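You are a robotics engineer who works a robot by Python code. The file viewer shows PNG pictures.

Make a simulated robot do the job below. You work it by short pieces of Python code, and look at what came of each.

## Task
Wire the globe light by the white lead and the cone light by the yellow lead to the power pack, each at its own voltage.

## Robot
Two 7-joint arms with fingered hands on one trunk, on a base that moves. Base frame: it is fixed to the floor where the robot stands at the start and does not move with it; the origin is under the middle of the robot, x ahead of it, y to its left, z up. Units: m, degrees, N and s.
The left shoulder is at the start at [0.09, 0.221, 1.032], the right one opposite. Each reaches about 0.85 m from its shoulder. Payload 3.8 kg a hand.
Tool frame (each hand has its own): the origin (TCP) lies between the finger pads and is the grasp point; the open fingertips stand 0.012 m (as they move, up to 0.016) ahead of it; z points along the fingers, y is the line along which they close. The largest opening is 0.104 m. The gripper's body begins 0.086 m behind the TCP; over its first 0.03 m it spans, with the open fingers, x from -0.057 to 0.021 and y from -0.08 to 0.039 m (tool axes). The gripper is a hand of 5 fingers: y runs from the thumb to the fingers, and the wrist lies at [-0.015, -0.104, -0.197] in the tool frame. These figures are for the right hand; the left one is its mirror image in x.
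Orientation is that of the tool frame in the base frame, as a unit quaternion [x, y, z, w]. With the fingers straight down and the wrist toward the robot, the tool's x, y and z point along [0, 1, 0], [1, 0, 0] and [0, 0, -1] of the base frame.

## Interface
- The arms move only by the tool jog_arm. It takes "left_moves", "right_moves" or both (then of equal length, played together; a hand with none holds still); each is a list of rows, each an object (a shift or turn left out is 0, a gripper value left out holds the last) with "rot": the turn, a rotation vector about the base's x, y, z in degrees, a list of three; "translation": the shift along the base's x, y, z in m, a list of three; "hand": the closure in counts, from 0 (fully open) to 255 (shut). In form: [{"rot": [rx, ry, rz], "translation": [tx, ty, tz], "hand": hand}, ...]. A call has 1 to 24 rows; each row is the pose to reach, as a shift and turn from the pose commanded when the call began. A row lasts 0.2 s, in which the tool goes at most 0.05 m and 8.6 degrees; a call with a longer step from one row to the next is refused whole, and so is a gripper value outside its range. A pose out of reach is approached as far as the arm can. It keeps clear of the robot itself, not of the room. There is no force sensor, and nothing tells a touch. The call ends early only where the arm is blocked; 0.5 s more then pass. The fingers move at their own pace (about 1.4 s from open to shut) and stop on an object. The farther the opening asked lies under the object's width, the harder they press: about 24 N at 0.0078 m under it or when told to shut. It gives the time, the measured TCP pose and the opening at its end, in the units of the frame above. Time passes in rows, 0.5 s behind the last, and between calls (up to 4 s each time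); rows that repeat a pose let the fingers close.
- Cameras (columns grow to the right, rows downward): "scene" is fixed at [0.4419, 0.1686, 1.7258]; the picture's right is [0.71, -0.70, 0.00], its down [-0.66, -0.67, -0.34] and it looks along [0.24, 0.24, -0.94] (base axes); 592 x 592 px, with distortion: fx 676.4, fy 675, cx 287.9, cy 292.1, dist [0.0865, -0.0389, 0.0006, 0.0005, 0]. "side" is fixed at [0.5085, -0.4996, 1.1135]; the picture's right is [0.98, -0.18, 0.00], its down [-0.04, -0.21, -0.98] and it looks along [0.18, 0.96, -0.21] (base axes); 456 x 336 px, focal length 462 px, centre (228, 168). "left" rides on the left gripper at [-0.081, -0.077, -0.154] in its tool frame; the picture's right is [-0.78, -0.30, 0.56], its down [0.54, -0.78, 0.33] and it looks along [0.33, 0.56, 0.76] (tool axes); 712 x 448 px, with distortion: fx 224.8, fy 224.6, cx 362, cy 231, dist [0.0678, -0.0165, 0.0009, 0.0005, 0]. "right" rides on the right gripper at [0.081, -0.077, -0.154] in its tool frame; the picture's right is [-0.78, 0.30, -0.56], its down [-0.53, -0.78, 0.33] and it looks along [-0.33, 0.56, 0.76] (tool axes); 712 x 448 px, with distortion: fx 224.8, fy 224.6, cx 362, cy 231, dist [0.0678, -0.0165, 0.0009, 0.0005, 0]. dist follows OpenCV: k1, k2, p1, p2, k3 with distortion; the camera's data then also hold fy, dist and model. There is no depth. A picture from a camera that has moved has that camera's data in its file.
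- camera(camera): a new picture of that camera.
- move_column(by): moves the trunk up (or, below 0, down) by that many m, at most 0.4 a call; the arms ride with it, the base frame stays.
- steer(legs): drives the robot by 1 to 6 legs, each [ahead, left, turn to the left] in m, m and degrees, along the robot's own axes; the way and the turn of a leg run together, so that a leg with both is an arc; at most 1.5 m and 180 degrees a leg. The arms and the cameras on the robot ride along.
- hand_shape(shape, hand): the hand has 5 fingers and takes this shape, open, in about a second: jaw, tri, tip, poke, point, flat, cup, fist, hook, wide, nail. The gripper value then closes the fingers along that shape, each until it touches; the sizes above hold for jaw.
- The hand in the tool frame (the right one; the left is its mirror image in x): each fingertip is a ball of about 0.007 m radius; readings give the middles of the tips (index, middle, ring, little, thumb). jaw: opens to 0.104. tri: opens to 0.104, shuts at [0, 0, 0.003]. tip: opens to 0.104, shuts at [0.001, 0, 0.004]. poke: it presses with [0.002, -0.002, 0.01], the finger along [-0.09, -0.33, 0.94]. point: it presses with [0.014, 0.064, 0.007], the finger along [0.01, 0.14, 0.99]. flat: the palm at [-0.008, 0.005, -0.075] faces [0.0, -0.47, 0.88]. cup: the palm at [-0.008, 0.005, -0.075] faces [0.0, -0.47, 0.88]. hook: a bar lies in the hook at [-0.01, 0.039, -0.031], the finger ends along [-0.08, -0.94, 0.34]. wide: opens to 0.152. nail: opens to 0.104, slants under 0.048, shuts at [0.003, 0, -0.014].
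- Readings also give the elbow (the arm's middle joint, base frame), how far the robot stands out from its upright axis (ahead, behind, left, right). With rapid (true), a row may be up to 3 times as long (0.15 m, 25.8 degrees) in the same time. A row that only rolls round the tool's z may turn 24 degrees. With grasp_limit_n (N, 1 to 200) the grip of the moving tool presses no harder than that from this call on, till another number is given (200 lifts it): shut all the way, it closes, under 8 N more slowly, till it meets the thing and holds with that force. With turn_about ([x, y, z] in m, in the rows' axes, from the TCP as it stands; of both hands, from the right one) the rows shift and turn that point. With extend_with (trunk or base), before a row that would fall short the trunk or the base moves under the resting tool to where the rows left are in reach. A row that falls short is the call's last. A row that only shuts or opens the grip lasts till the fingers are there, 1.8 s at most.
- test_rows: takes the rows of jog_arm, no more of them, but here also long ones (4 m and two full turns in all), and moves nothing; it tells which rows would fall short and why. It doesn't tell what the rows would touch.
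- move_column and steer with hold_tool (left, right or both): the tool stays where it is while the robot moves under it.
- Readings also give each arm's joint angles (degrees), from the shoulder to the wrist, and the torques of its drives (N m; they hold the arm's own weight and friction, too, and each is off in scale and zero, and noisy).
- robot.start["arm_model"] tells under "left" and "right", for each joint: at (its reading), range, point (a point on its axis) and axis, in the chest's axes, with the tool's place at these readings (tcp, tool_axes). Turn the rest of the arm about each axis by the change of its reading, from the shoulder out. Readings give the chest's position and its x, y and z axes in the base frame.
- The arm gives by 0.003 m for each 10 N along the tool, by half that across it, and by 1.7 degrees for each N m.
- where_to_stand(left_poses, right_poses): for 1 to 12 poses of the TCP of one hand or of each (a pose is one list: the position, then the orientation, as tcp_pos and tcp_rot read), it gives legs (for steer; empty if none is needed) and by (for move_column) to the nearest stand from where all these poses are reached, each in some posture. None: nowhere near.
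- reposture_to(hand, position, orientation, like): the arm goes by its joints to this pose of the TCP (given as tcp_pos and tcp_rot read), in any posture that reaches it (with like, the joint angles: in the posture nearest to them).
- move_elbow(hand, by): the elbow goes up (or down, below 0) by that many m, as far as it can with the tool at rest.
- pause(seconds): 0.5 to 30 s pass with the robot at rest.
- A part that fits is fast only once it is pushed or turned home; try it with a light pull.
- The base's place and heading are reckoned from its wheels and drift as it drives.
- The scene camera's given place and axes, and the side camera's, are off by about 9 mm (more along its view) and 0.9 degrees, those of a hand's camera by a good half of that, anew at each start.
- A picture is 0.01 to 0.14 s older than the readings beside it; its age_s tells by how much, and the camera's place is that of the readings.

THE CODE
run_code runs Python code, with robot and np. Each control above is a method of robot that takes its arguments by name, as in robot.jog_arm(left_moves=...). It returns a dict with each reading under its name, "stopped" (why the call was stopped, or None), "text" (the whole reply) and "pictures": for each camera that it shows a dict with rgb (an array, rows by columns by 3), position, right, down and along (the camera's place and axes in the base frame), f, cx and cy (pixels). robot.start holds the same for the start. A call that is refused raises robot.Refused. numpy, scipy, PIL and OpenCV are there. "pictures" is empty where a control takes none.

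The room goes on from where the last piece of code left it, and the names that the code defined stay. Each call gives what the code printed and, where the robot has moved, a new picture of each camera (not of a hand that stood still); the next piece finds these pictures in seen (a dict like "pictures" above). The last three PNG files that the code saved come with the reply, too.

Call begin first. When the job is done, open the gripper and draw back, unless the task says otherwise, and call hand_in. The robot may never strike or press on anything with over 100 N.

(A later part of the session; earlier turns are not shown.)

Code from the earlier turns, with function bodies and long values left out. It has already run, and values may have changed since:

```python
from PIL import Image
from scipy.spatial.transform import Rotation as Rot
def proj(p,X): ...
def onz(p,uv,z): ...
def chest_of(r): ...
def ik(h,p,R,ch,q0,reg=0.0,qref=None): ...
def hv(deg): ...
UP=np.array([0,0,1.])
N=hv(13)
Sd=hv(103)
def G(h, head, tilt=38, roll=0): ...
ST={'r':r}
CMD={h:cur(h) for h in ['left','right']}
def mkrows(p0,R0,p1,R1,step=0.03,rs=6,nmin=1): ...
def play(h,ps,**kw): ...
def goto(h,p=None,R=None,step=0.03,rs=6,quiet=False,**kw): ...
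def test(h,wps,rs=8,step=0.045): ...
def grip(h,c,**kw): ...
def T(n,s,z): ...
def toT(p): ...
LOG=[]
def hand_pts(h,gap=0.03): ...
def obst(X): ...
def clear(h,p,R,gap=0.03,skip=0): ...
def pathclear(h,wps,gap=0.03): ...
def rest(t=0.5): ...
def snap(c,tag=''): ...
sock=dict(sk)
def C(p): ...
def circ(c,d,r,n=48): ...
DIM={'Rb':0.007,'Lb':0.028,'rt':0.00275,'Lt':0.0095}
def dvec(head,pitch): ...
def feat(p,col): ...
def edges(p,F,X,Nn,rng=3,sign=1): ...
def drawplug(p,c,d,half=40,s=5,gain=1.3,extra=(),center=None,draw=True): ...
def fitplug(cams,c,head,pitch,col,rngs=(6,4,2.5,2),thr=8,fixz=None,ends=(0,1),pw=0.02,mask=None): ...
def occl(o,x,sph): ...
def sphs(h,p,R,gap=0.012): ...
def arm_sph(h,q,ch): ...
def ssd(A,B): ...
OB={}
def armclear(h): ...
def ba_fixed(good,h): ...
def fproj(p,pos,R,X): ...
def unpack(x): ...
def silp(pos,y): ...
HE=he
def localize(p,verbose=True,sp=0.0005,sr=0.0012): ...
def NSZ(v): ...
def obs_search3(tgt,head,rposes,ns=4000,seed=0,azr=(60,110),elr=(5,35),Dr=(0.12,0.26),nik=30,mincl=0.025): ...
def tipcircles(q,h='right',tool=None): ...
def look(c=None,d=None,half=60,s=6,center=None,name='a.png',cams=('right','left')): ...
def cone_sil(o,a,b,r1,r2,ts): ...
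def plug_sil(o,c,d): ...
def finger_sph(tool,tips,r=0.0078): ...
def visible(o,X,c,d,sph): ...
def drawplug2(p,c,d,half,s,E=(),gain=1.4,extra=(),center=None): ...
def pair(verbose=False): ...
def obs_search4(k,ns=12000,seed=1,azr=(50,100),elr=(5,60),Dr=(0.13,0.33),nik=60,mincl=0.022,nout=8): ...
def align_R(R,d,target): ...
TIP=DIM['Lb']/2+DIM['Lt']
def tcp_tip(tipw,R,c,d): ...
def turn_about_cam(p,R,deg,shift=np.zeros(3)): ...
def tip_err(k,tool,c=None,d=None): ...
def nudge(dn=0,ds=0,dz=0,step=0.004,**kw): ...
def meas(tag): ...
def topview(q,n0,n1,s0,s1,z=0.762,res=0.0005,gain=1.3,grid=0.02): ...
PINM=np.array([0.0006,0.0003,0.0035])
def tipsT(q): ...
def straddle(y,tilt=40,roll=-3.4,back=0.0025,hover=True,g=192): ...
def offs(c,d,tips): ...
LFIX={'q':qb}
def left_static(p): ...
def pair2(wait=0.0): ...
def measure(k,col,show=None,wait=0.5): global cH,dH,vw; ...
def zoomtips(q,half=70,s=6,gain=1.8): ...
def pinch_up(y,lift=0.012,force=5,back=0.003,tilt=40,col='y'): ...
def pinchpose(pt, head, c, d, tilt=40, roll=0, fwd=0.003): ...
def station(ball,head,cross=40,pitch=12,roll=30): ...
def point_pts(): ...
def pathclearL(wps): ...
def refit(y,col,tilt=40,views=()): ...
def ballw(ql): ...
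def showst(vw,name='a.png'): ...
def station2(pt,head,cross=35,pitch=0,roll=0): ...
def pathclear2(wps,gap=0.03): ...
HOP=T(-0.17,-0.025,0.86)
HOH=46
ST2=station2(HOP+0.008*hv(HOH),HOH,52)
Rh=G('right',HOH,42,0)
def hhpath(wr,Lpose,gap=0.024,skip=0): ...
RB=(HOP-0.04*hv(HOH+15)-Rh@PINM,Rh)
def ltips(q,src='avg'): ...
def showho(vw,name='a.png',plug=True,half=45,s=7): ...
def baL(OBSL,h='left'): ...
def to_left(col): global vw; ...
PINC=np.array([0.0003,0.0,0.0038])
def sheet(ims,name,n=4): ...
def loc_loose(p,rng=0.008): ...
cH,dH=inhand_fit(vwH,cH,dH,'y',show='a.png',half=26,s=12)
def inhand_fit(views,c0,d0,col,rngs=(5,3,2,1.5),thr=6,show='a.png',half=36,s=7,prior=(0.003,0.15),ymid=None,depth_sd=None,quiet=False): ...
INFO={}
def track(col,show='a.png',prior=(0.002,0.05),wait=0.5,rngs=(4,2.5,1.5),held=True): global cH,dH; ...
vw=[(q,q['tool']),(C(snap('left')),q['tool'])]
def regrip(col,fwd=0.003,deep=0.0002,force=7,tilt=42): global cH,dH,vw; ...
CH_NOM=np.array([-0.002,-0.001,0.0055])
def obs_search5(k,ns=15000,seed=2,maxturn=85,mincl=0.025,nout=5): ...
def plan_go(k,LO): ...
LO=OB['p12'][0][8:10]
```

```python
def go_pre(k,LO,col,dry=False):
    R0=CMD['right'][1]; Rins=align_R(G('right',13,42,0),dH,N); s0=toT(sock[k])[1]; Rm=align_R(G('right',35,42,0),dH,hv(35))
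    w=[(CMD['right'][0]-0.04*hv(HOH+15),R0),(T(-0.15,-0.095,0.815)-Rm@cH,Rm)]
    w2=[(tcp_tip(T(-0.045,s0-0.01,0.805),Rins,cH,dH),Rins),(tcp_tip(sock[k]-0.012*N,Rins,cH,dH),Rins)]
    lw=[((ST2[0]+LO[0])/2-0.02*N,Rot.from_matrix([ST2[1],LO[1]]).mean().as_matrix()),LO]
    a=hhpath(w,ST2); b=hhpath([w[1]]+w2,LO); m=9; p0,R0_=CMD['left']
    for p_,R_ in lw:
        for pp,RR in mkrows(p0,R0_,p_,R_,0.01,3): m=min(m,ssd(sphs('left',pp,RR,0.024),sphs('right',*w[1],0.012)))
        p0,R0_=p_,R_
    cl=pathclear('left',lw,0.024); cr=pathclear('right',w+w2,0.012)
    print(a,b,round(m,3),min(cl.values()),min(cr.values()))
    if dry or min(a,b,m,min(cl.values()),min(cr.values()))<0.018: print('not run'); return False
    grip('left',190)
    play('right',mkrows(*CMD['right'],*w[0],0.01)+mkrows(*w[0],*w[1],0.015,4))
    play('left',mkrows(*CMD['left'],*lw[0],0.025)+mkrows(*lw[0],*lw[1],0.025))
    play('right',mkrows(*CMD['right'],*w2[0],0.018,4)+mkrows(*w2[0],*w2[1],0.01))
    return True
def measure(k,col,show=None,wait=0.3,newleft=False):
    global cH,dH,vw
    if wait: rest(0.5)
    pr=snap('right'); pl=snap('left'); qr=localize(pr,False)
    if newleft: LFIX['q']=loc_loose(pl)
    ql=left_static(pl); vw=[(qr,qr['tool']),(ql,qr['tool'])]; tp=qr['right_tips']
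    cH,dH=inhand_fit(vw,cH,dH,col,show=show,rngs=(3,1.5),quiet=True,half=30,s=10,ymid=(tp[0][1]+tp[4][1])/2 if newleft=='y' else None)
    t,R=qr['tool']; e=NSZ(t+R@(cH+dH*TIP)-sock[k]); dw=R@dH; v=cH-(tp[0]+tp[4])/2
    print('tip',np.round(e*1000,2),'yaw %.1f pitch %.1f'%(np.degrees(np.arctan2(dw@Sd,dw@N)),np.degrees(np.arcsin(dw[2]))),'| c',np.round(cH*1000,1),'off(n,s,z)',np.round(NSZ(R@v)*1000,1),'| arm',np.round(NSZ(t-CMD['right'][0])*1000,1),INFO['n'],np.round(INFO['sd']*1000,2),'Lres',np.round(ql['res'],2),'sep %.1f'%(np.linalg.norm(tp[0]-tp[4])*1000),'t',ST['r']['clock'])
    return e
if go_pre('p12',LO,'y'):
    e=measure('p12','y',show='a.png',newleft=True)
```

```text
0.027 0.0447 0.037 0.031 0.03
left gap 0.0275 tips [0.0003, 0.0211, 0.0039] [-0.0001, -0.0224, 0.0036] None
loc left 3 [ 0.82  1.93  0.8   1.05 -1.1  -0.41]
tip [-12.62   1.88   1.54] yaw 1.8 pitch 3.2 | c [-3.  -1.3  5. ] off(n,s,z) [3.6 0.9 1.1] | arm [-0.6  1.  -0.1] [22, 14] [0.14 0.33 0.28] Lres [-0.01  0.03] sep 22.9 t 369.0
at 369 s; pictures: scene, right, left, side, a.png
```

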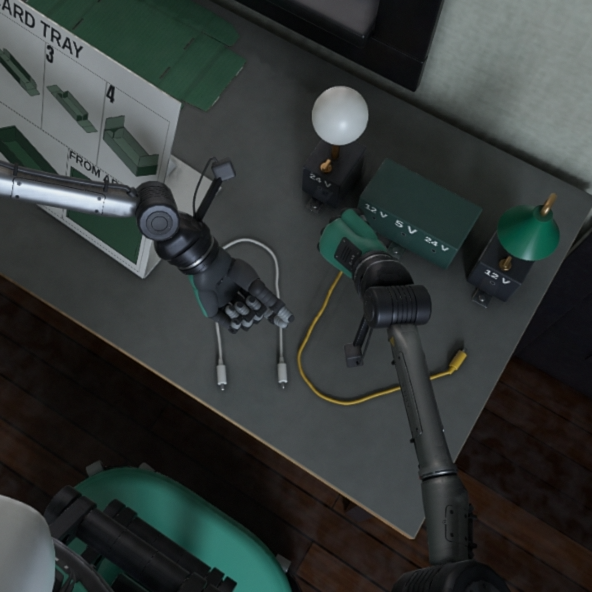

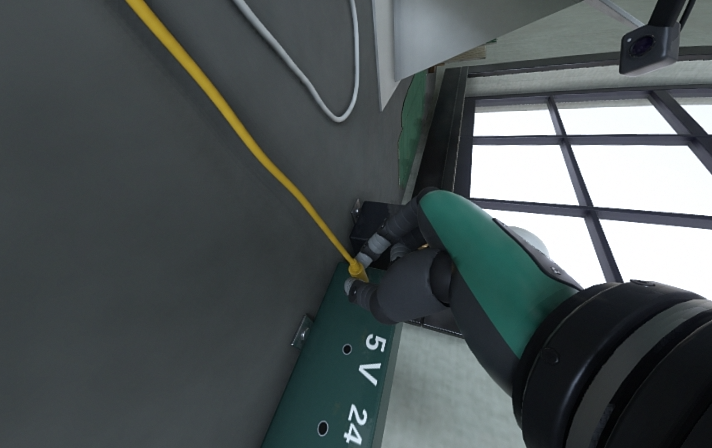

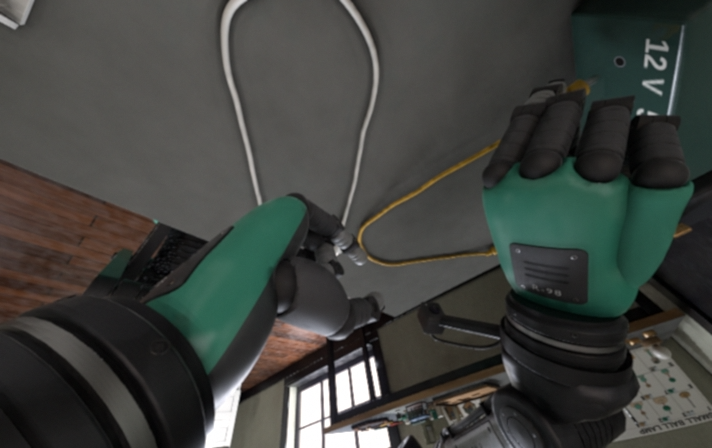

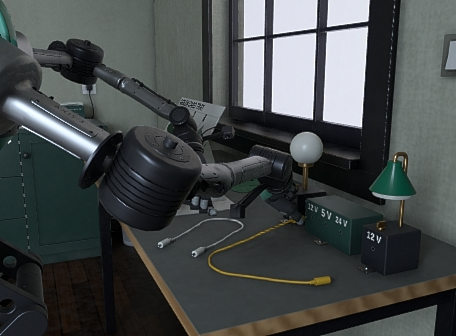

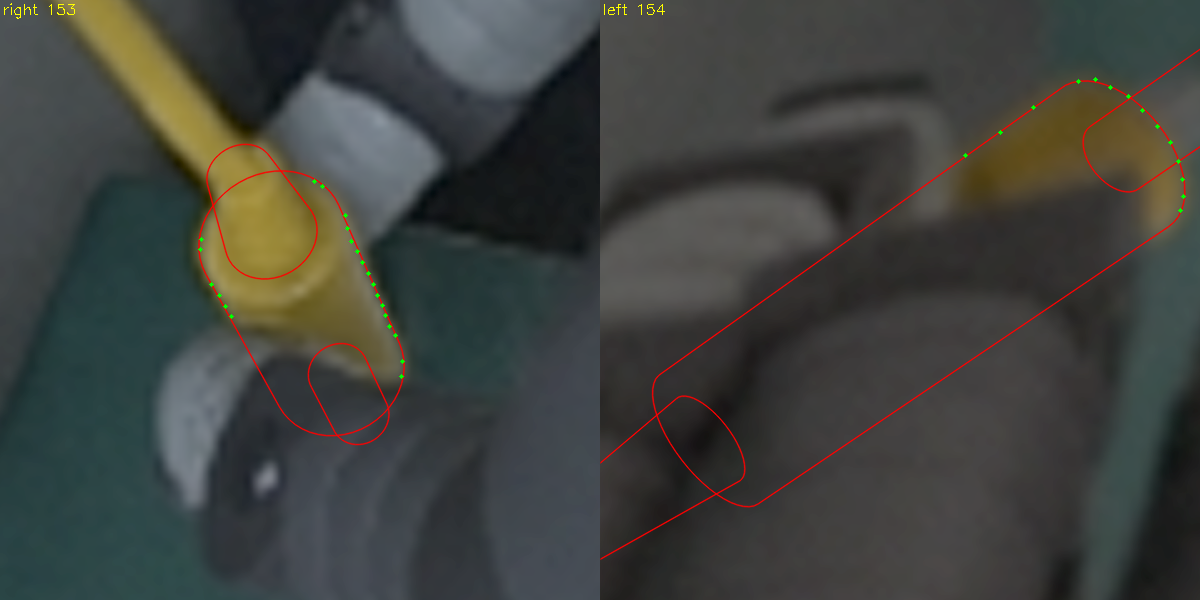

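```python
def showins(k,name='a.png'):
    t,R=vw[0][1]; c=t+R@cH; d=R@dH; ex=[circ(sock[k],N,0.0032)]
    a=drawplug2(vw[0][0],c,d,30,10,extra=ex); b=drawplug2(vw[1][0],c,d,30,10,extra=ex,center=sock[k]-0.008*N,gain=1.9)
    ql=vw[1][0]; c2=drawplug(ql,sock[k]-0.008*N,N,30,10,1.9,draw=False)
    sheet([a,b,c2],name,3)
def aim(k,e,n_to,gain=0.9,level=False,step=0.004):
    R0=CMD['right'][1]; Rn=R0; tipT=cH+dH*TIP
    if level: 
        Rm=vw[0][1][1]; Rn=align_R(Rm,dH,N)@Rm.T@R0
    p=CMD['right'][0]+R0@tipT-Rn@tipT+(n_to-e[0])*N-gain*(e[1]*Sd+e[2]*UP)
    return goto('right',p,Rn,step=step,rs=2,quiet=True)
aim('p12',e,-0.005,level=True); e=measure('p12','y')
for it in range(3):
    aim('p12',e,-0.002); e=measure('p12','y')
    if np.hypot(e[1],e[2])<0.0005: break
showins('p12')
```

```text
tip [-4.38 -1.16  0.43] yaw -0.7 pitch 0.3 | c [-2.9 -1.4  4.8] off(n,s,z) [3.5 0.7 1. ] | arm [ 0.1  0.1 -0. ] [22, 7] [0.17 0.36 0.31] Lres [-0.05  0.04] sep 22.9 t 370.4
tip [-2.4   1.83 -1.28] yaw 0.1 pitch -0.3 | c [-2.7 -1.3  4.7] off(n,s,z) [3.3 0.9 0.9] | arm [-0.   1.6 -1. ] [22, 6] [0.18 0.36 0.33] Lres [-0.06  0.21] sep 22.9 t 371.5
tip [-0.93  0.09  0.2 ] yaw 0.2 pitch -0.4 | c [-2.8 -1.2  4.9] off(n,s,z) [3.5 0.9 0.9] | arm [ 0.9  1.4 -0.7] [23, 7] [0.18 0.35 0.31] Lres [-0.08  0.09] sep 22.9 t 372.5
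at 372 s; pictures: scene, right, side, a.png
```

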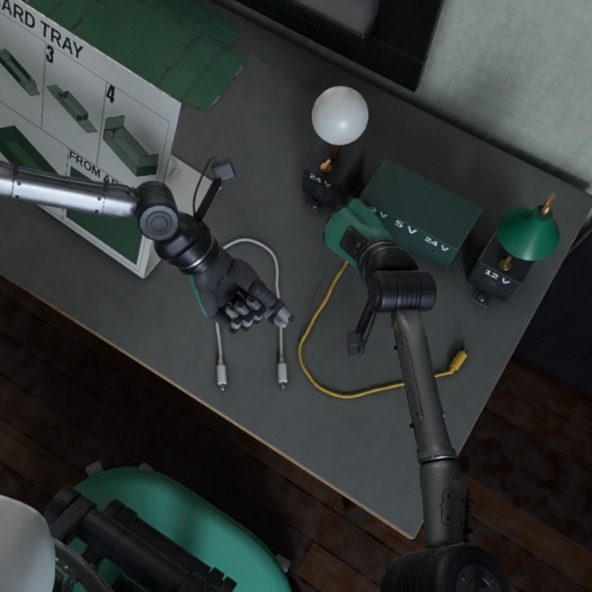

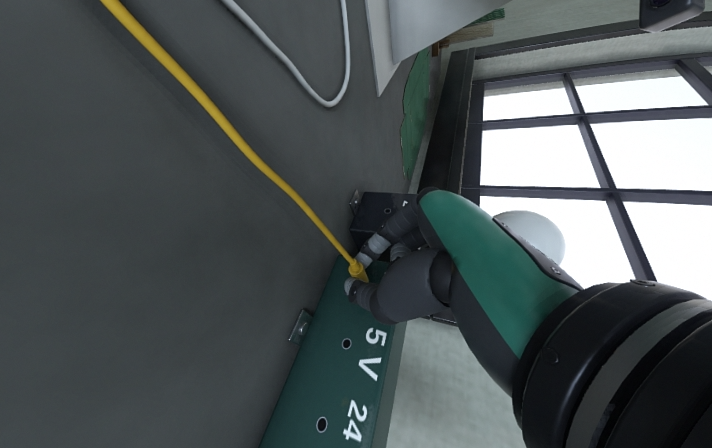

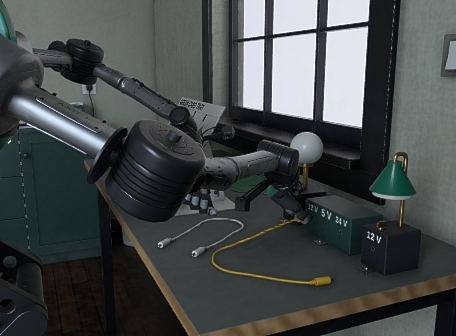

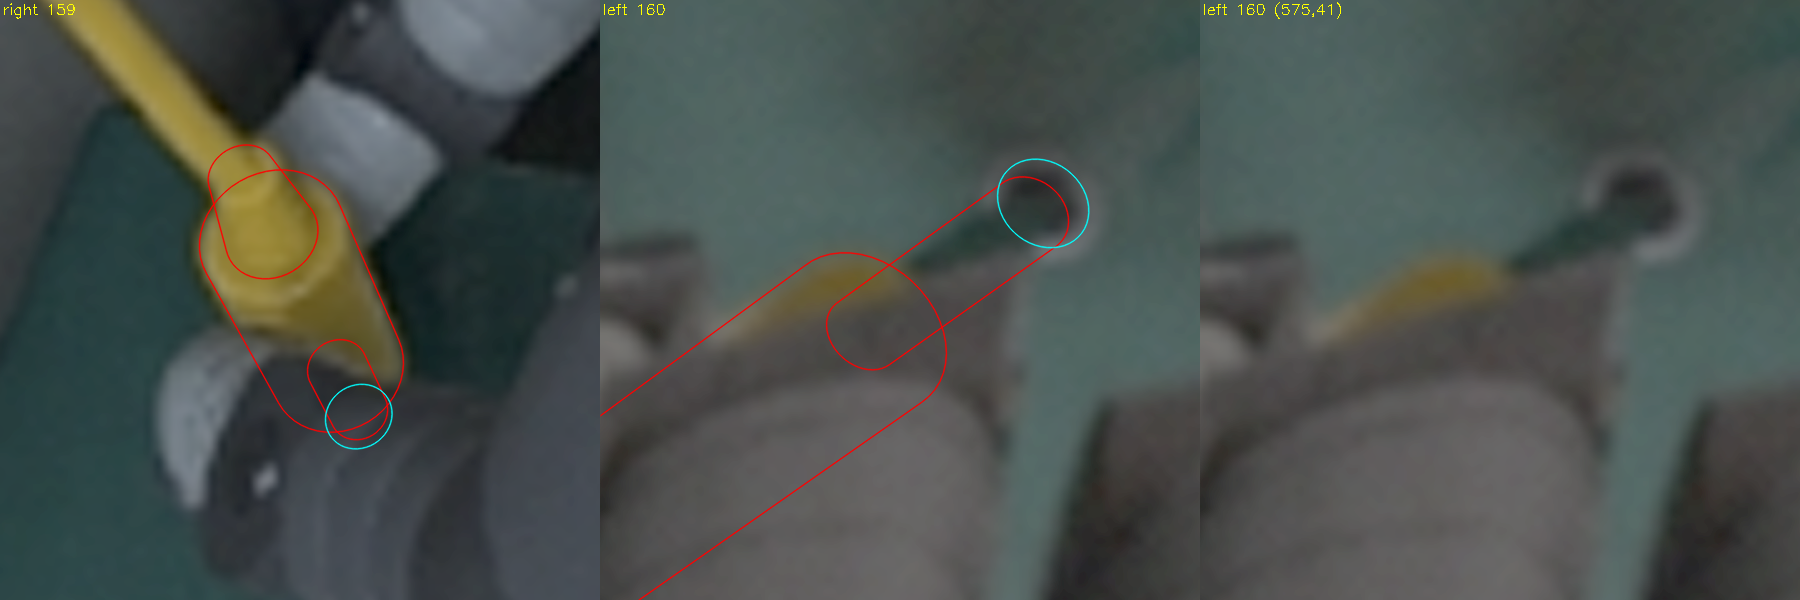

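```python
def push(k,col,n_to,stepn=0.002,maxsteps=6):
    global e
    for i in range(maxsteps):
        n0=e[0]; dn=min(stepn,n_to-e[0]+0.0005)
        lat=(-e[1]*0.5,-e[2]*0.5) if e[0]<0.002 else (0,0)
        nudge(dn,*lat,step=0.001,quiet=True); e=measure(k,col)
        if e[0]>=n_to or min(INFO['n'][:1])<8: break
        if e[0]-n0<dn-0.0016: print('lagging'); break
push('p12','y',0.005); showins('p12')
```

```text
tip [0.85 0.21 0.12] yaw 1.6 pitch -1.2 | c [-2.9 -1.   4.9] off(n,s,z) [3.6 1.1 0.9] | arm [ 0.6  0.8 -0.4] [23, 7] [0.17 0.34 0.31] Lres [0.   0.03] sep 22.9 t 373.6
tip [2.1  0.32 0.36] yaw 1.4 pitch -0.5 | c [-2.6 -0.9  4.7] off(n,s,z) [3.2 1.2 0.8] | arm [ 0.2  1.  -0.2] [23, 5] [0.17 0.34 0.31] Lres [ 0.07 -0.29] sep 22.9 t 374.8
tip [ 3.39  0.38 -0.01] yaw 0.8 pitch -1.5 | c [-2.4 -0.9  4.6] off(n,s,z) [3.4 1.1 0.7] | arm [-0.3  1.3 -0.2] [23, 5] [0.17 0.35 0.3 ] Lres [ 0.13 -0.7 ] sep 22.6 t 376.1
tip [ 4.19  0.37 -0.08] yaw 0.7 pitch -2.1 | c [-2.4 -0.9  4.7] off(n,s,z) [3.4 1.1 0.7] | arm [-1.6  1.3  0. ] [22, 5] [0.18 0.39 0.32] Lres [ 0.11 -0.93] sep 22.6 t 377.4
tip [ 4.64  0.65 -0.21] yaw 2.5 pitch -1.9 | c [-2.3 -0.8  4.5] off(n,s,z) [3.2 1.2 0.7] | arm [-2.2  0.7 -0.2] [23, 5] [0.17 0.35 0.3 ] Lres [ 0.12 -1.17] sep 22.6 t 378.5
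tip [ 4.97  0.63 -0.18] yaw 2.4 pitch -3.4 | c [-1.7 -0.6  3.7] off(n,s,z) [2.2 1.4 1. ] | arm [-1.7  0.6  0.1] [24, 3] [0.19 0.44 0.33] Lres [ 0.06 -1.22] sep 22.6 t 379.5
at 379 s; pictures: scene, right, side, a.png
```

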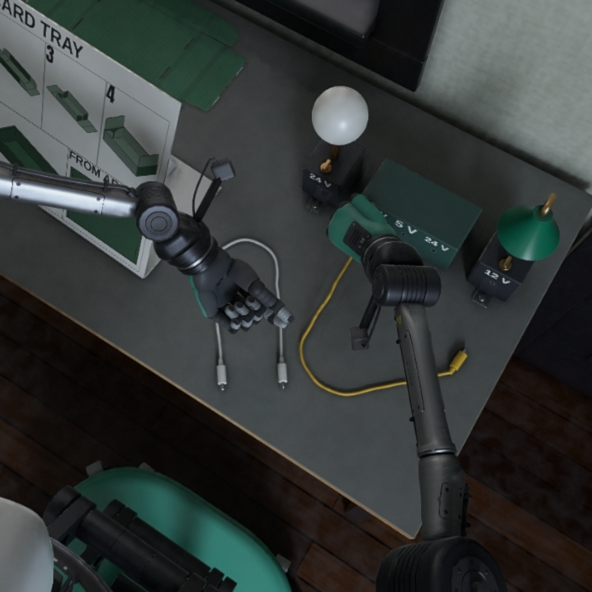

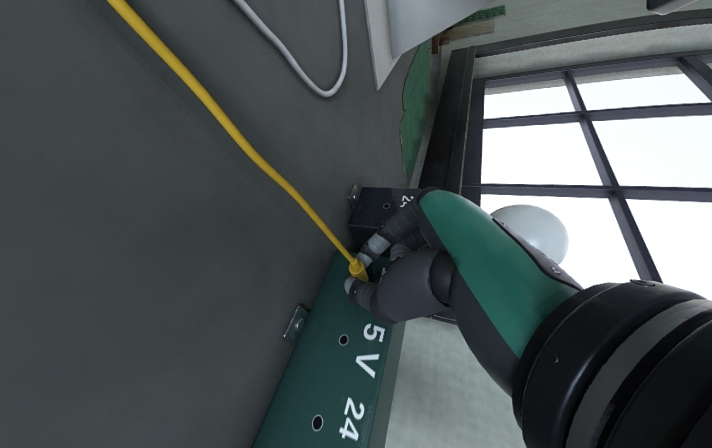

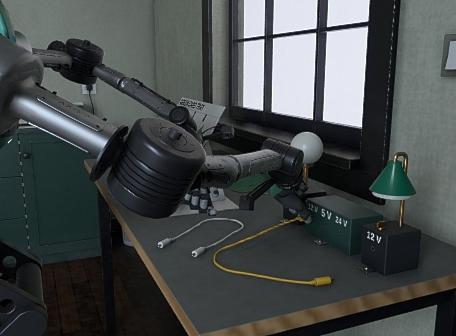

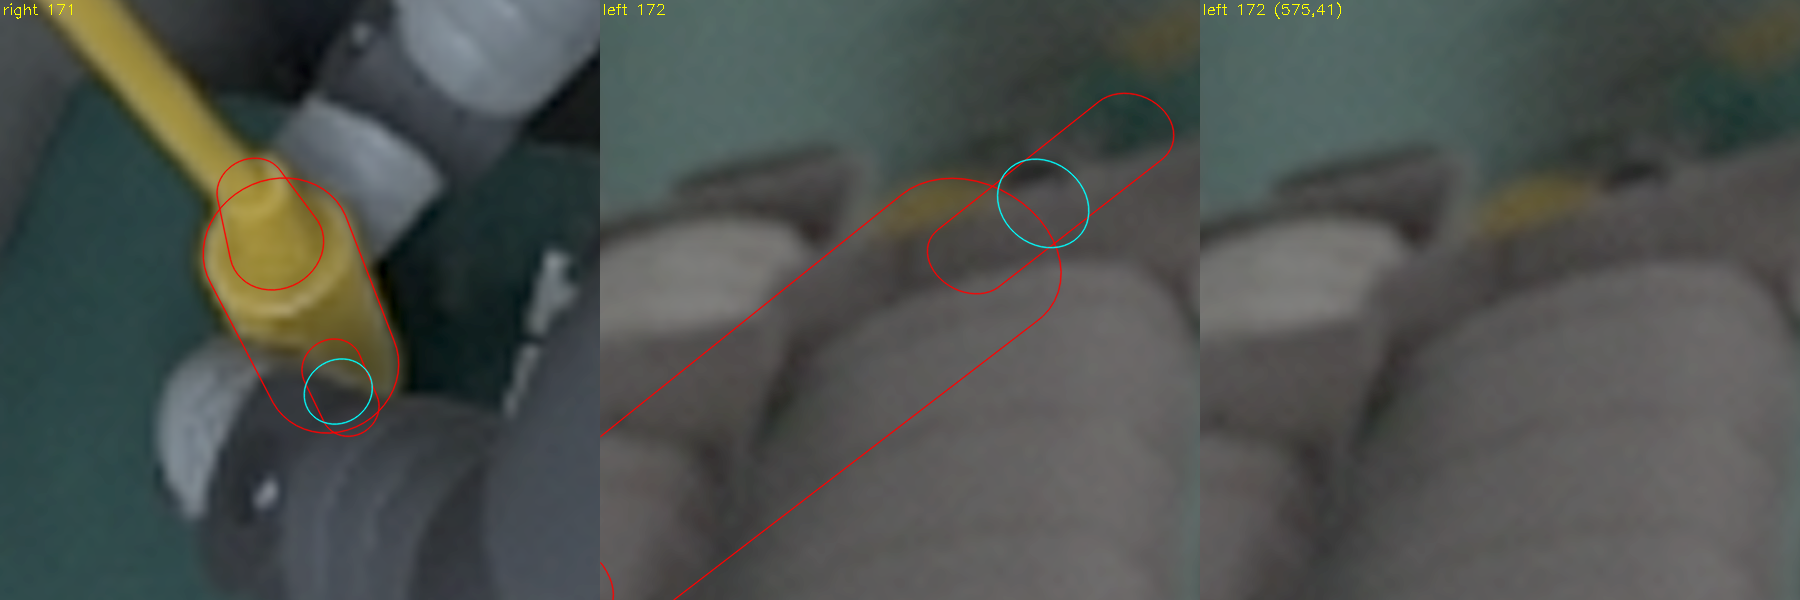

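```python
r=robot.jog_arm(right_moves=[{'translation':[0,0,0]}]*3,grasp_limit_n=18); ST['r']=r
nudge(0,-0.0003,-0.001,quiet=True); e=measure('p12','y')
for i in range(4):
    nudge(0.0015,0,0,step=0.001,quiet=True); e=measure('p12','y'); print('   torques',ST['r']['right_joint torques'])
    if e[0]>0.0088 or INFO['n'][0]<8 or NSZ(vw[0][1][0]-CMD['right'][0])[0]<-0.0065: break
showins('p12')
```

```text
tip [5.42 0.66 0.02] yaw 2.9 pitch -0.8 | c [-1.   0.1  3.3] off(n,s,z) [2.  1.1 1.8] | arm [-0.6 -0.   0.5] [22, 5] [0.16 0.36 0.31] Lres [ 0.18 -1.32] sep 20.2 t 381.3
tip [ 5.27  0.77 -0.14] yaw 3.0 pitch -0.9 | c [-0.8  0.1  3.3] off(n,s,z) [1.8 1.1 1.7] | arm [-2.   0.   0.5] [23, 6] [0.17 0.34 0.31] Lres [ 0.04 -1.34] sep 20.2 t 382.3
   torques [17.75, 0.66, 8.12, 3.47, -0.31, -1.89, -0.2]
tip [ 5.58  1.48 -0.36] yaw -0.4 pitch -1.5 | c [-0.9  0.1  3.3] off(n,s,z) [2.  1.4 1.1] | arm [-3.3  2.1  0.5] [22, 0] [2.39 1.17 0.95] Lres [nan nan] sep 19.6 t 383.5
   torques [18.6, 2.89, 9.06, 2.35, -0.79, -2.19, -0.28]
tip [6.49 0.07 0.27] yaw -3.4 pitch 0.7 | c [-1.2 -0.2  3.3] off(n,s,z) [2.2 1.1 1.3] | arm [-4.1  2.2  0.1] [23, 0] [2.36 1.39 1.11] Lres [nan nan] sep 19.6 t 384.5
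   torques [19.53, 3.99, 9.67, 1.72, -1.16, -2.73, -0.39]
tip [10.24 -0.97  0.72] yaw -4.2 pitch 1.7 | c [-1.8 -0.6  3.2] off(n,s,z) [2.4 0.6 1.8] | arm [-2.2  1.8 -0.3] [21, 0] [2.35 3.04 2.36] Lres [nan nan] sep 19.1 t 385.8
   torques [18.88, 3.05, 8.81, 2.01, -0.84, -2.39, -0.37]
at 386 s; pictures: scene, right, side, a.png
```

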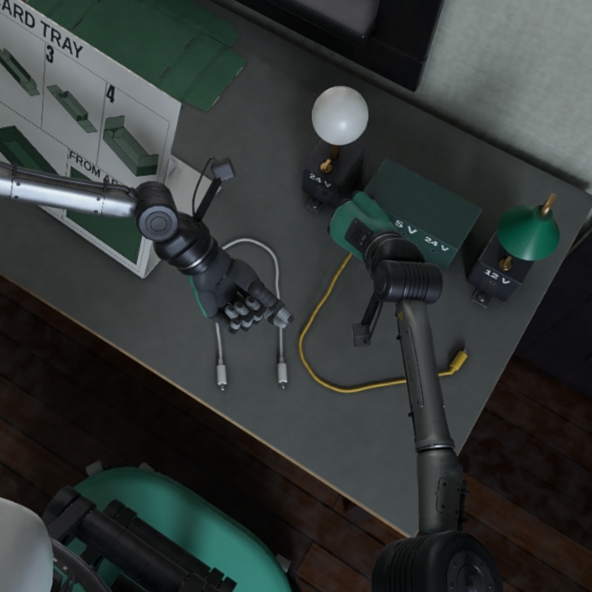

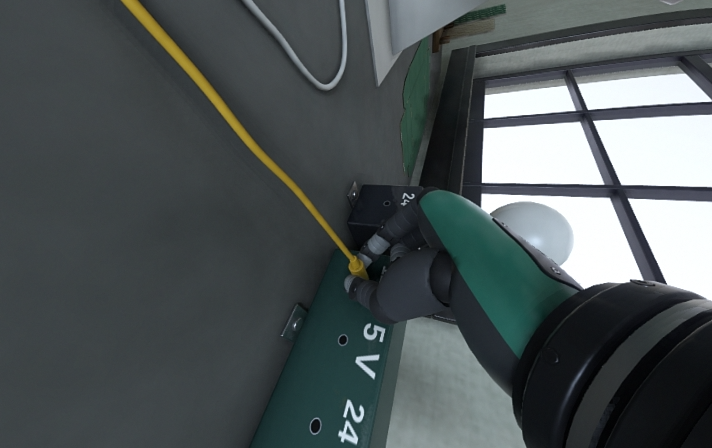

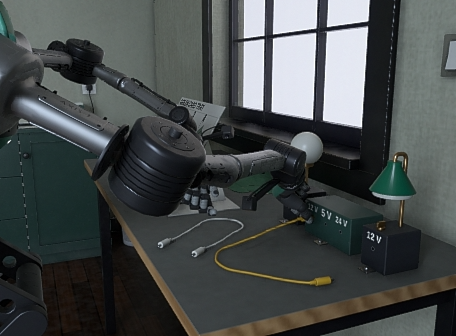

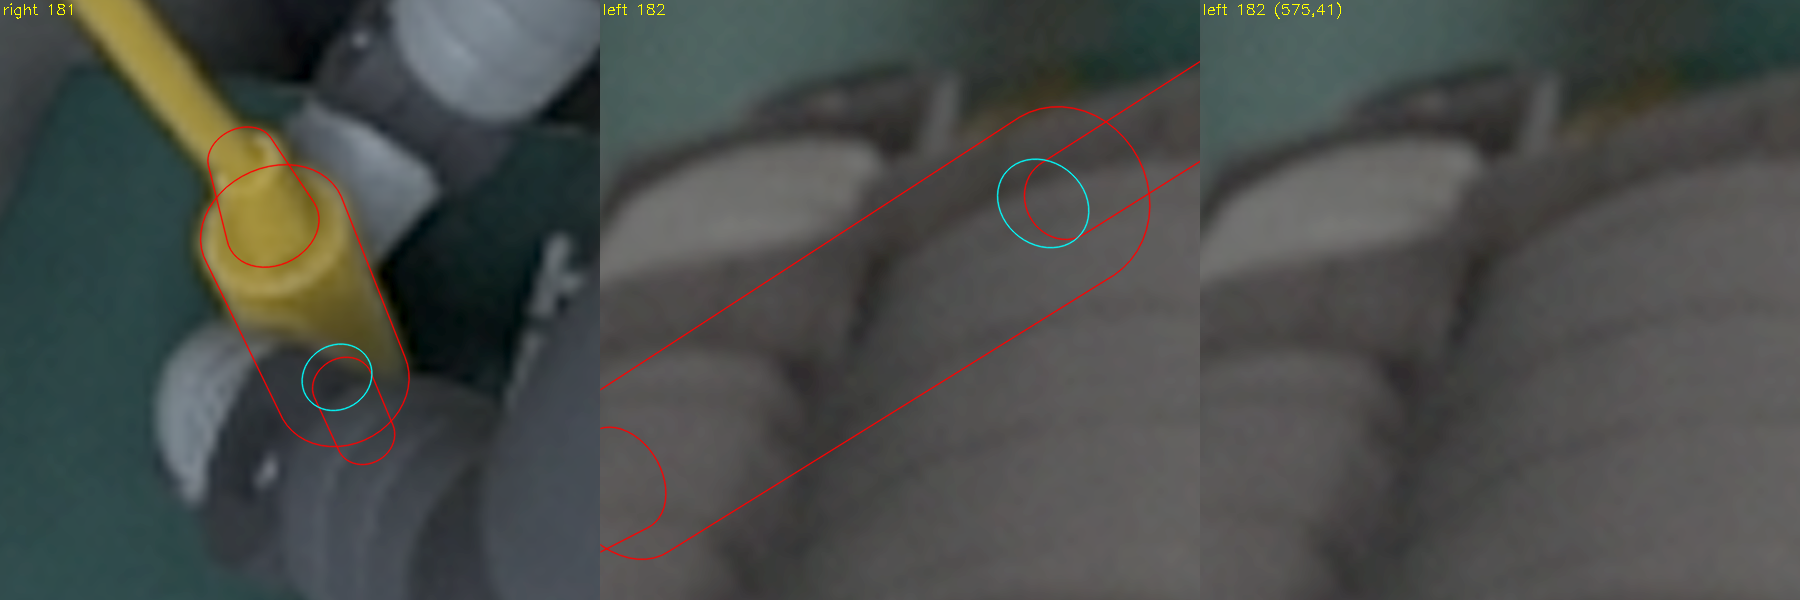

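```python
nudge(0.0015,0,0,step=0.001,quiet=True); e=measure('p12','y')
nudge(-0.004,0.0005,0,step=0.0015,quiet=True); e=measure('p12','y')
grip('right',196)
nudge(-0.004,0,0.03,step=0.01,quiet=True); goto('right',T(-0.07,0.03,0.86),G('right',25,35),quiet=True); rest()
qa=localize(snap('right')); qb=loc_loose(snap('left'))
def seated(k,cams,col,name='a.png'):
    c0=sock[k]-N*(DIM['Lb']/2+0.0003)
    y=fitplug(cams,c0,13,0,col,rngs=(4,3,2),ends=(0,0)) 
    # depth from the rear shoulder
    out=[]
    for q in cams:
        F=feat(q,col); d=dvec(*y[3:]); X,Nn=plug_sil(q['position'],y[:3],d); E,n2,g=edges(q,F,X,Nn,rng=3)
        J=((proj(q,X+d*1e-4)-proj(q,X))*n2).sum(1)/1e-4; r_=((E-proj(q,X))*n2).sum(1)
        out.append((np.round(np.median((r_/J)[34:45])*1000,1),np.round(np.median((r_/J)[45:])*1000,1)))
    print('gap of shoulder to front if fit holds, mm',np.round(-NSZ(y[:3]+dvec(*y[3:])*DIM['Lb']/2-sock[k])[0]*1000,1),'front/rear edge offsets',out)
    sheet([drawplug2(q,sock[k]-N*DIM['Lb']/2,N,36,8,gain=1.7) for q in cams]+[drawplug(q,sock[k]-N*DIM['Lb']/2,N,36,8,1.7,draw=False) for q in cams],name,len(cams))
seated('p12',[qa,qb],'y')
```

```text
tip [10.75 -1.26  0.92] yaw -4.5 pitch 2.0 | c [-1.8 -0.7  3.2] off(n,s,z) [2.4 0.5 1.8] | arm [-3.1  1.7 -0.3] [23, 0] [2.33 3.   2.37] Lres [nan nan] sep 19.1 t 386.9
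tip [10.19 -1.89  1.63] yaw -3.3 pitch 2.2 | c [-3.  -1.1  2.9] off(n,s,z) [ 2.4 -0.   2.3] | arm [-0.4  0.6 -0.6] [20, 0] [2.37 2.88 2.41] Lres [nan nan] sep 19.0 t 388.2
right gap 0.0226 tips [0.0008, 0.0188, 0.0042] [-0.0006, -0.02, 0.0032] None
loc right 7 feat, shift mm [-0.55 -0.29 -0.07] rms px 0.052000000000000005 tool-cmd (n,s,z) mm [ 0.72 -0.62 -0.43]
loc left 8 [ 0.72  1.73  0.1   0.35 -0.25  0.93]
fit [ 0.8491  0.4064  0.8002 13.5343 -1.7421] T [-0.0075  0.0508  0.8002] med res 0.06 n 37
gap of shoulder to front if fit holds, mm -5.5 front/rear edge offsets [(np.float64(-5.0), np.float64(-3.1)), (np.float64(1.0), np.float64(-1.1))]
at 392 s; pictures: scene, right, side, a.png
```

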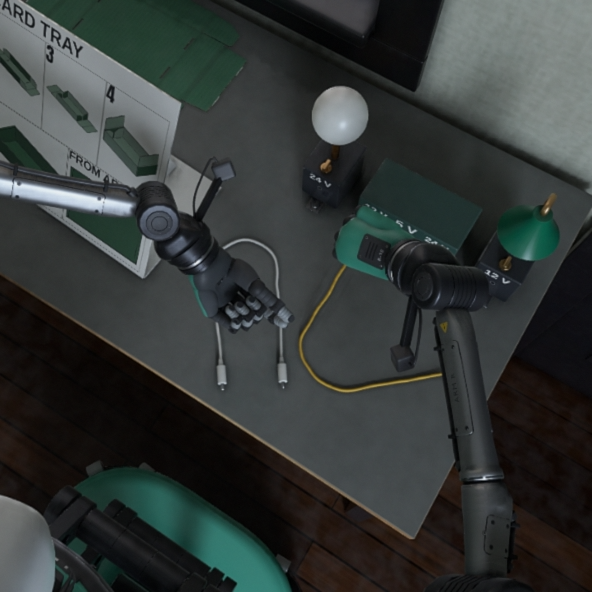

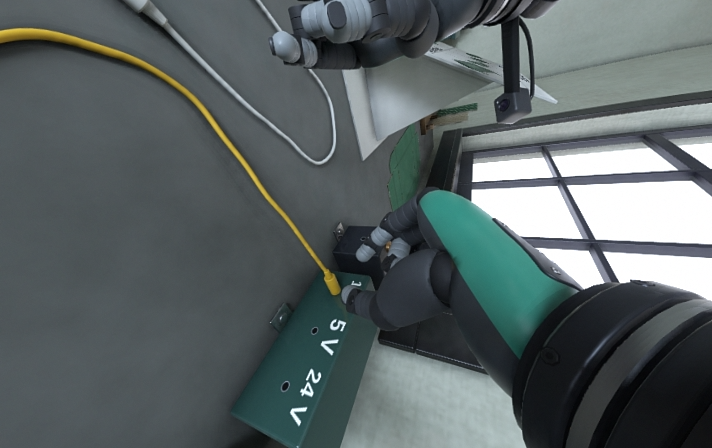

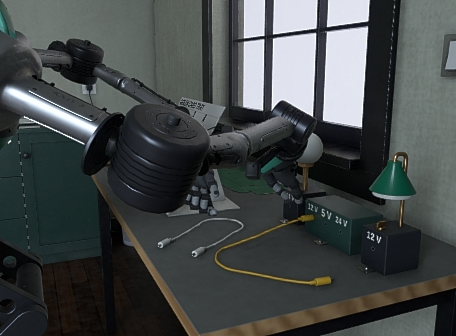

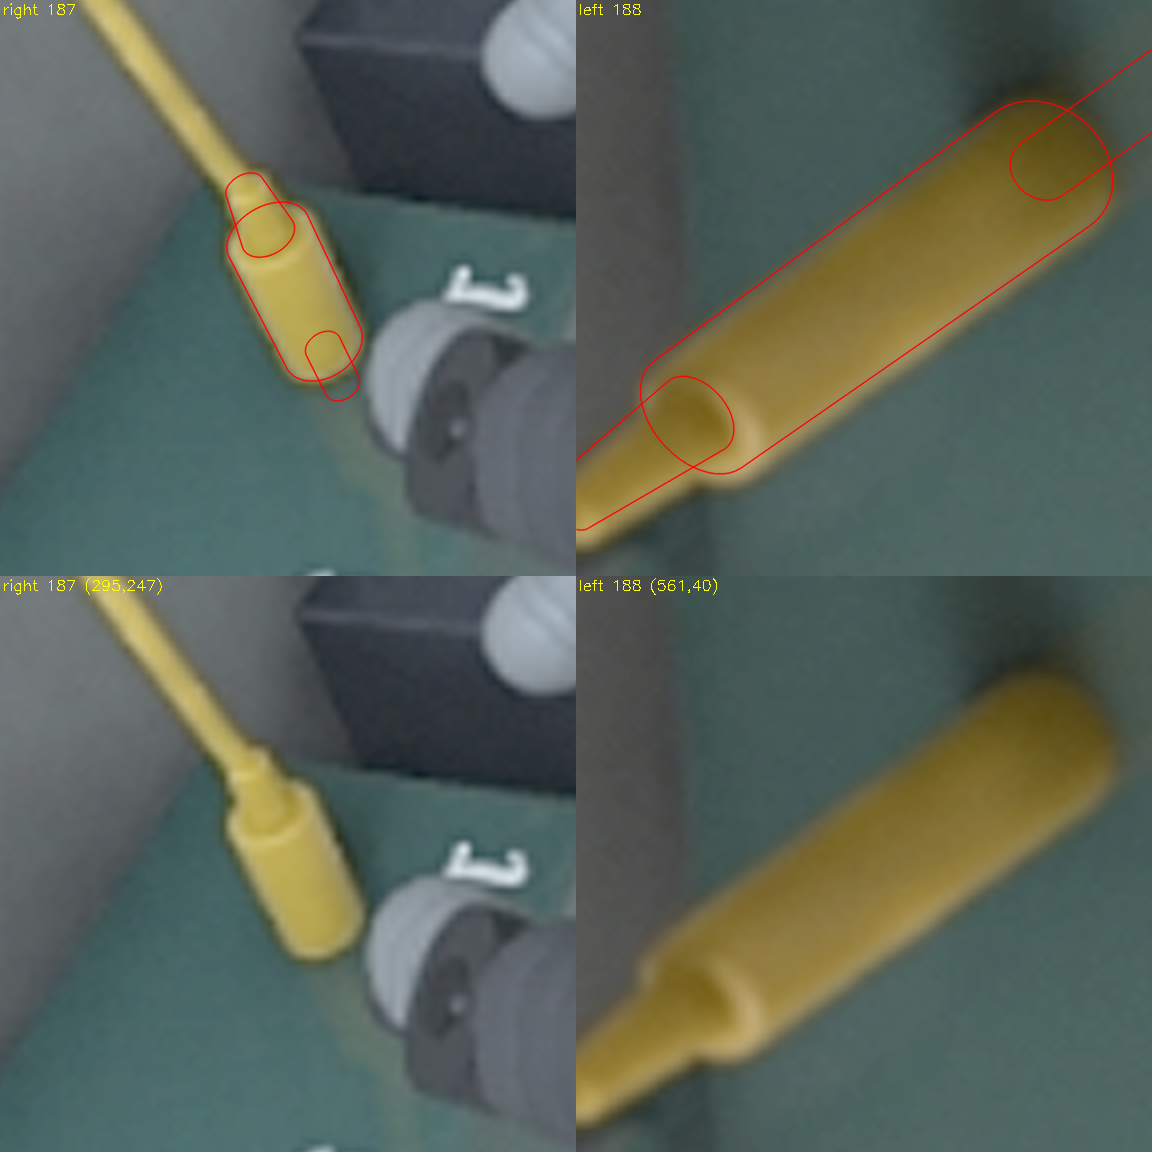

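```python
sc=seen['scene']; sd_=seen['side']
c_=onz(sd_,(322,281),0.766); print(toT(c_))
goto('right',T(-0.10,-0.15,0.85),G('right',13,40),quiet=True); rest(); qa=localize(snap('right'))
im=topview(qa,-0.3,0.02,-0.28,0.1); Image.fromarray(im).save('b.png')
```

```text
[-0.1148 -0.1597  0.766 ]
loc right 5 feat, shift mm [0.11 0.27 0.2 ] rms px 0.053000000000000005 tool-cmd (n,s,z) mm [-1.04 -3.82 -0.42]
at 395 s; pictures: scene, right, side, b.png
```

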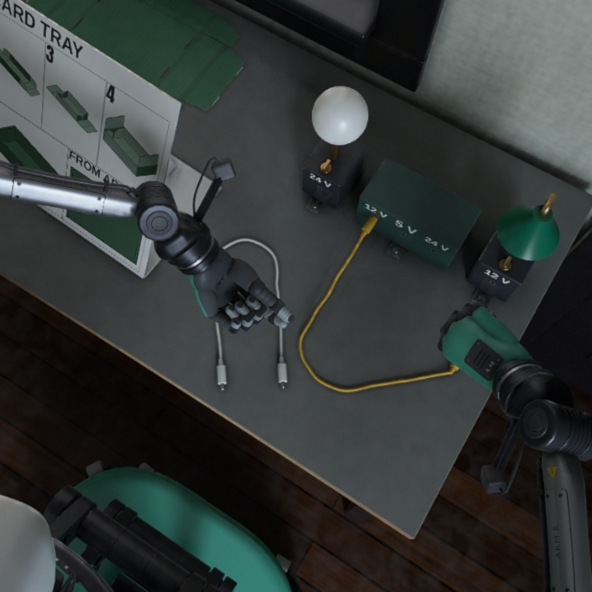

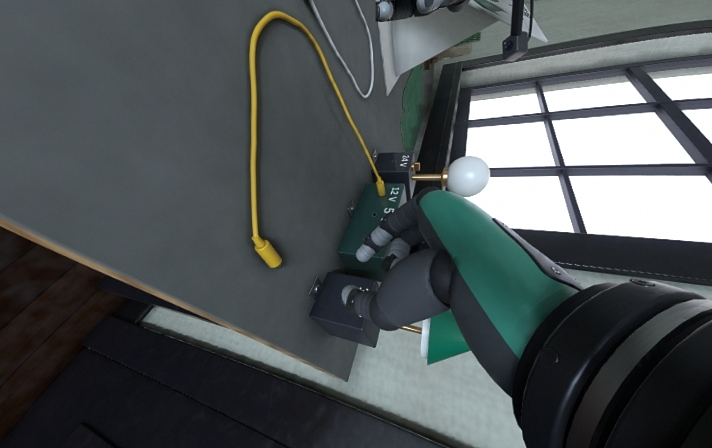

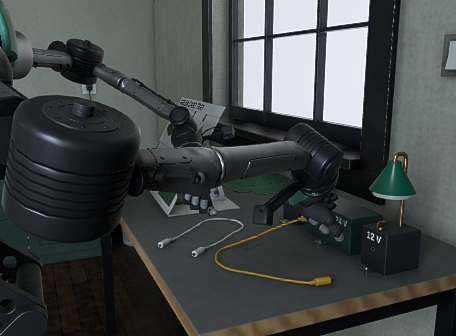

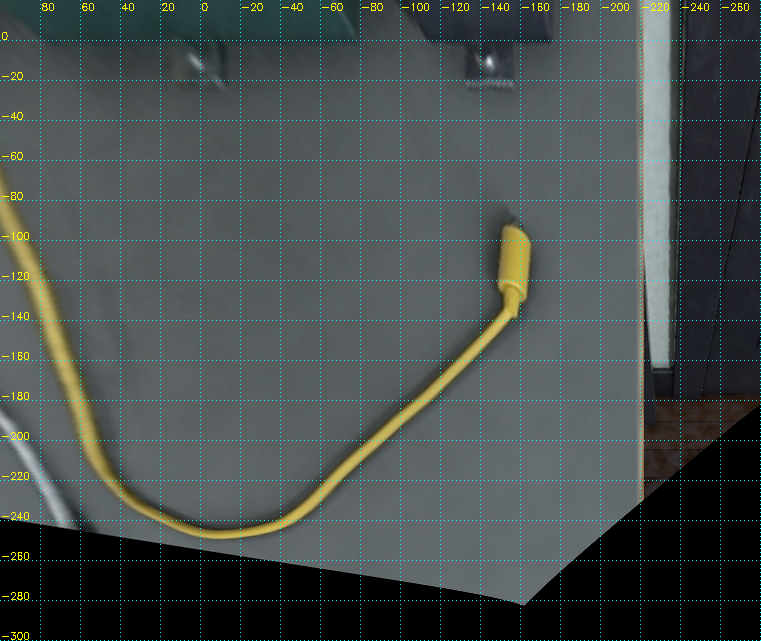

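```python
y2=fitplug([qa],onz(qa,(268,255),0.766),10,0,'y',rngs=(8,5,3,2),fixz=0.7661,pw=1)
Image.fromarray(drawplug(qa,y2[:3],dvec(*y2[3:]))).save('a.png')
def set_station(n,s,z,hd,cross=52):
    global HOP,HOH,ST2,RB,Rh
    HOP=T(n,s,z); HOH=hd; ST2=station2(HOP+0.008*hv(HOH),HOH,cross); Rh=G('right',HOH,42,0); RB=(HOP-0.04*hv(HOH+15)-Rh@PINM,Rh)
    ch=chest_of(ST['r']); q,e_,m=ik('left',*ST2,ch,np.array(ST['r']['left_joint angles'],float)); A=arm_sph('left',q,ch)
    print('left',{a:b for a,b in clear('left',*ST2).items() if b<0.07},np.round(q),round(e_,2),round(m),'arm',round(min(float((vv-A[1]).min()) for vv in obst(A[0]).values()),3),
      'right',{a:b for a,b in clear('right',HOP-Rh@PINM,Rh,0.01).items() if b<0.07},'hh',hhpath([RB,(HOP-Rh@PINM,Rh)],ST2))
for a in [(-0.15,-0.08,0.86,40),(-0.15,-0.08,0.865,46),(-0.16,-0.07,0.86,42)]: set_station(*a)
set_station(-0.155,-0.075,0.865,42)
Rk=G('right',y2[3],40,-3.4); RA=(T(-0.14,-0.15,0.81)-G('right',25,41)@PINM,G('right',25,41))
print(hhpath([(y2[:3]+0.03*UP-Rk@PINM,Rk),(y2[:3]-Rk@PINM,Rk),(y2[:3]+0.012*UP-Rk@PINM,Rk),RA,RB],ST2))
lw=[(CMD['left'][0]-0.02*N-0.04*Sd+0.02*UP,CMD['left'][1]),ST2]
print(pathclear2(lw,0.024)); test('left',lw)
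```

```text
fit [ 0.7899  0.1771  0.7661  8.3255 -0.0062] T [-0.1168 -0.1593  0.7661] med res 0.04 n 28
left {'table': 0.037, 'globe': 0.041} [ 76.   7. -82.  47. 123. -60.  99.] 0.0 30 arm 0.076 right {} hh 0.009
left {'table': 0.042, 'globe': 0.046} [ 78.  12. -88.  58. 126. -49. 107.] 0.0 35 arm 0.076 right {} hh 0.009
left {'table': 0.037, 'globe': 0.044} [ 77.  13. -86.  57. 125. -54. 103.] 0.0 36 arm 0.068 right {} hh 0.009
left {'table': 0.042, 'globe': 0.043} [ 78.  11. -87.  55. 127. -54. 102.] 0.0 34 arm 0.072 right {} hh 0.009
0.0229
({'table': 0.045, 'globe': 0.043, 'sign': 0.04}, 0.017)
every row is in reach
left fingertips at the last pose, as now bent (base frame): [[0.74, 0.256, 0.844], [0.728, 0.307, 0.869], [0.711, 0.313, 0.872], [0.7, 0.319, 0.873], [0.74, 0.257, 0.887]]
at 395 s; pictures: scene, side, a.png
```

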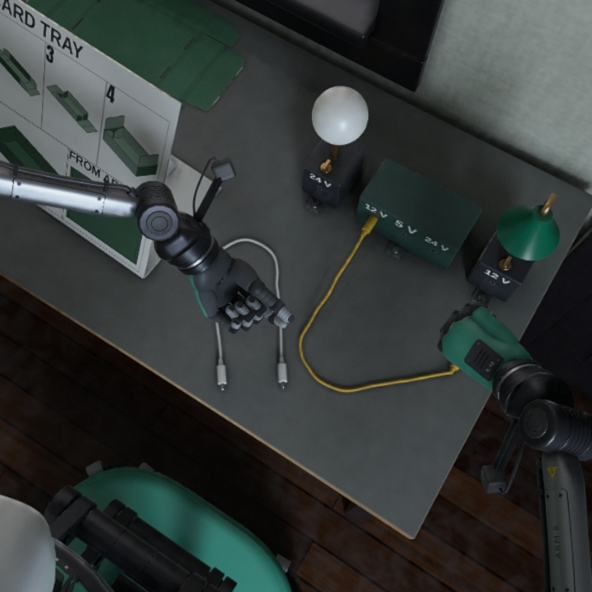

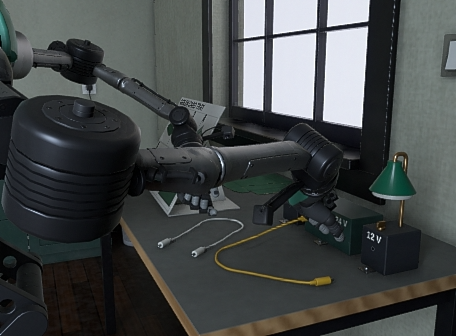

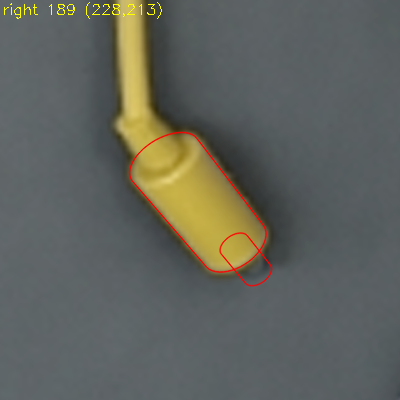

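```python
y2=refit(y2,'y',views=[qa])
for w_ in lw: goto('left',*w_,quiet=True)
grip('left',195); print(armclear('left'))
cH,dH,q=pinch_up(y2,back=0.004)
play('right',mkrows(*CMD['right'],*RA,0.012,3)+mkrows(*RA,*RB,0.012,3))
q=track('y',show=None); vw=[(q,q['tool']),(C(snap('left')),q['tool'])]
if INFO['n'][0]>12:
    to_left('y'); showho(vw,'b.png')
```

```text
right gap 0.0225 tips [0.0008, 0.0188, 0.0042] [-0.0006, -0.02, 0.0032] None
fit [ 0.7899  0.1772  0.766   8.3698 -0.082 ] T [-0.1168 -0.1592  0.766 ] med res 0.11 n 51
left gap 0.0234 tips [0.0001, 0.0186, 0.0034] [0.0006, -0.0176, 0.0018] None
{'sign': 0.071}
clear {'table': 0.011, 'pack': 0.119, 'gbox': 0.257, 'cbox': 0.106, 'knobs': 0.113, 'globe': 0.294, 'cone': 0.116, 'sign': 0.388}
right gap 0.0225 tips [0.0008, 0.0188, 0.0042] [-0.0006, -0.02, 0.0032] None
pinch err [ 1.3 -0.5  0.3]
pinch err [ 0.  -0.4  0.4]
right gap 0.0189 tips [0.002, 0.008, 0.0025] [0.0016, -0.0102, 0.0015] None
right gap 0.0041 tips [0.0014, 0.0112, 0.0038] [-0.0024, -0.0109, 0.0032] None
tips [[-0.1195 -0.1479  0.7677]
 [-0.1189 -0.1703  0.7692]]
c [-0.58 -0.03  8.42] tip(tool) [-17.56  -0.32  22.56] head 7.5 pitch 0.1 sd [0.69 0.71 0.57] bias [-0.04]  n [26] med 0.24
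plug centre from pinch: fwd 2.9 down 3.6 sep 24.0
c [-0.69 -0.14  8.32] tip(tool) [-18.01  -0.94  22.03] head 40.0 pitch 3.3 sd [0.6  0.7  0.64] bias [-0.01]  n [26] med 0.18
plug centre from pinch: fwd 2.8 down 3.5 sep 24.0
plug front - left pinch [-23.2 -31.   -1.9]
c [-0.62 -0.13  8.31] tip(tool) [-18.    -0.92  21.94] head 40.1 pitch 3.6 sd [0.42 0.51 0.46] bias [-0.01]  n [24] med 0.15
plug centre from pinch: fwd 2.8 down 3.6 sep 24.0
plug front - left pinch [-1.3  0.1 -0. ]
c [-0.67 -0.26  8.38] tip(tool) [-17.99  -1.04  22.08] head 40.1 pitch 3.3 sd [0.42 0.51 0.46] bias [0.09]  n [23] med 0.19
plug centre from pinch: fwd 2.9 down 3.6 sep 24.0
final [ 0.6 -1.   0.3]
left tips T [[-0.1503 -0.0671  0.8465]
 [-0.1496 -0.0673  0.8843]]
at 416 s; pictures: scene, right, left, side, c.png, a.png, b.png
```

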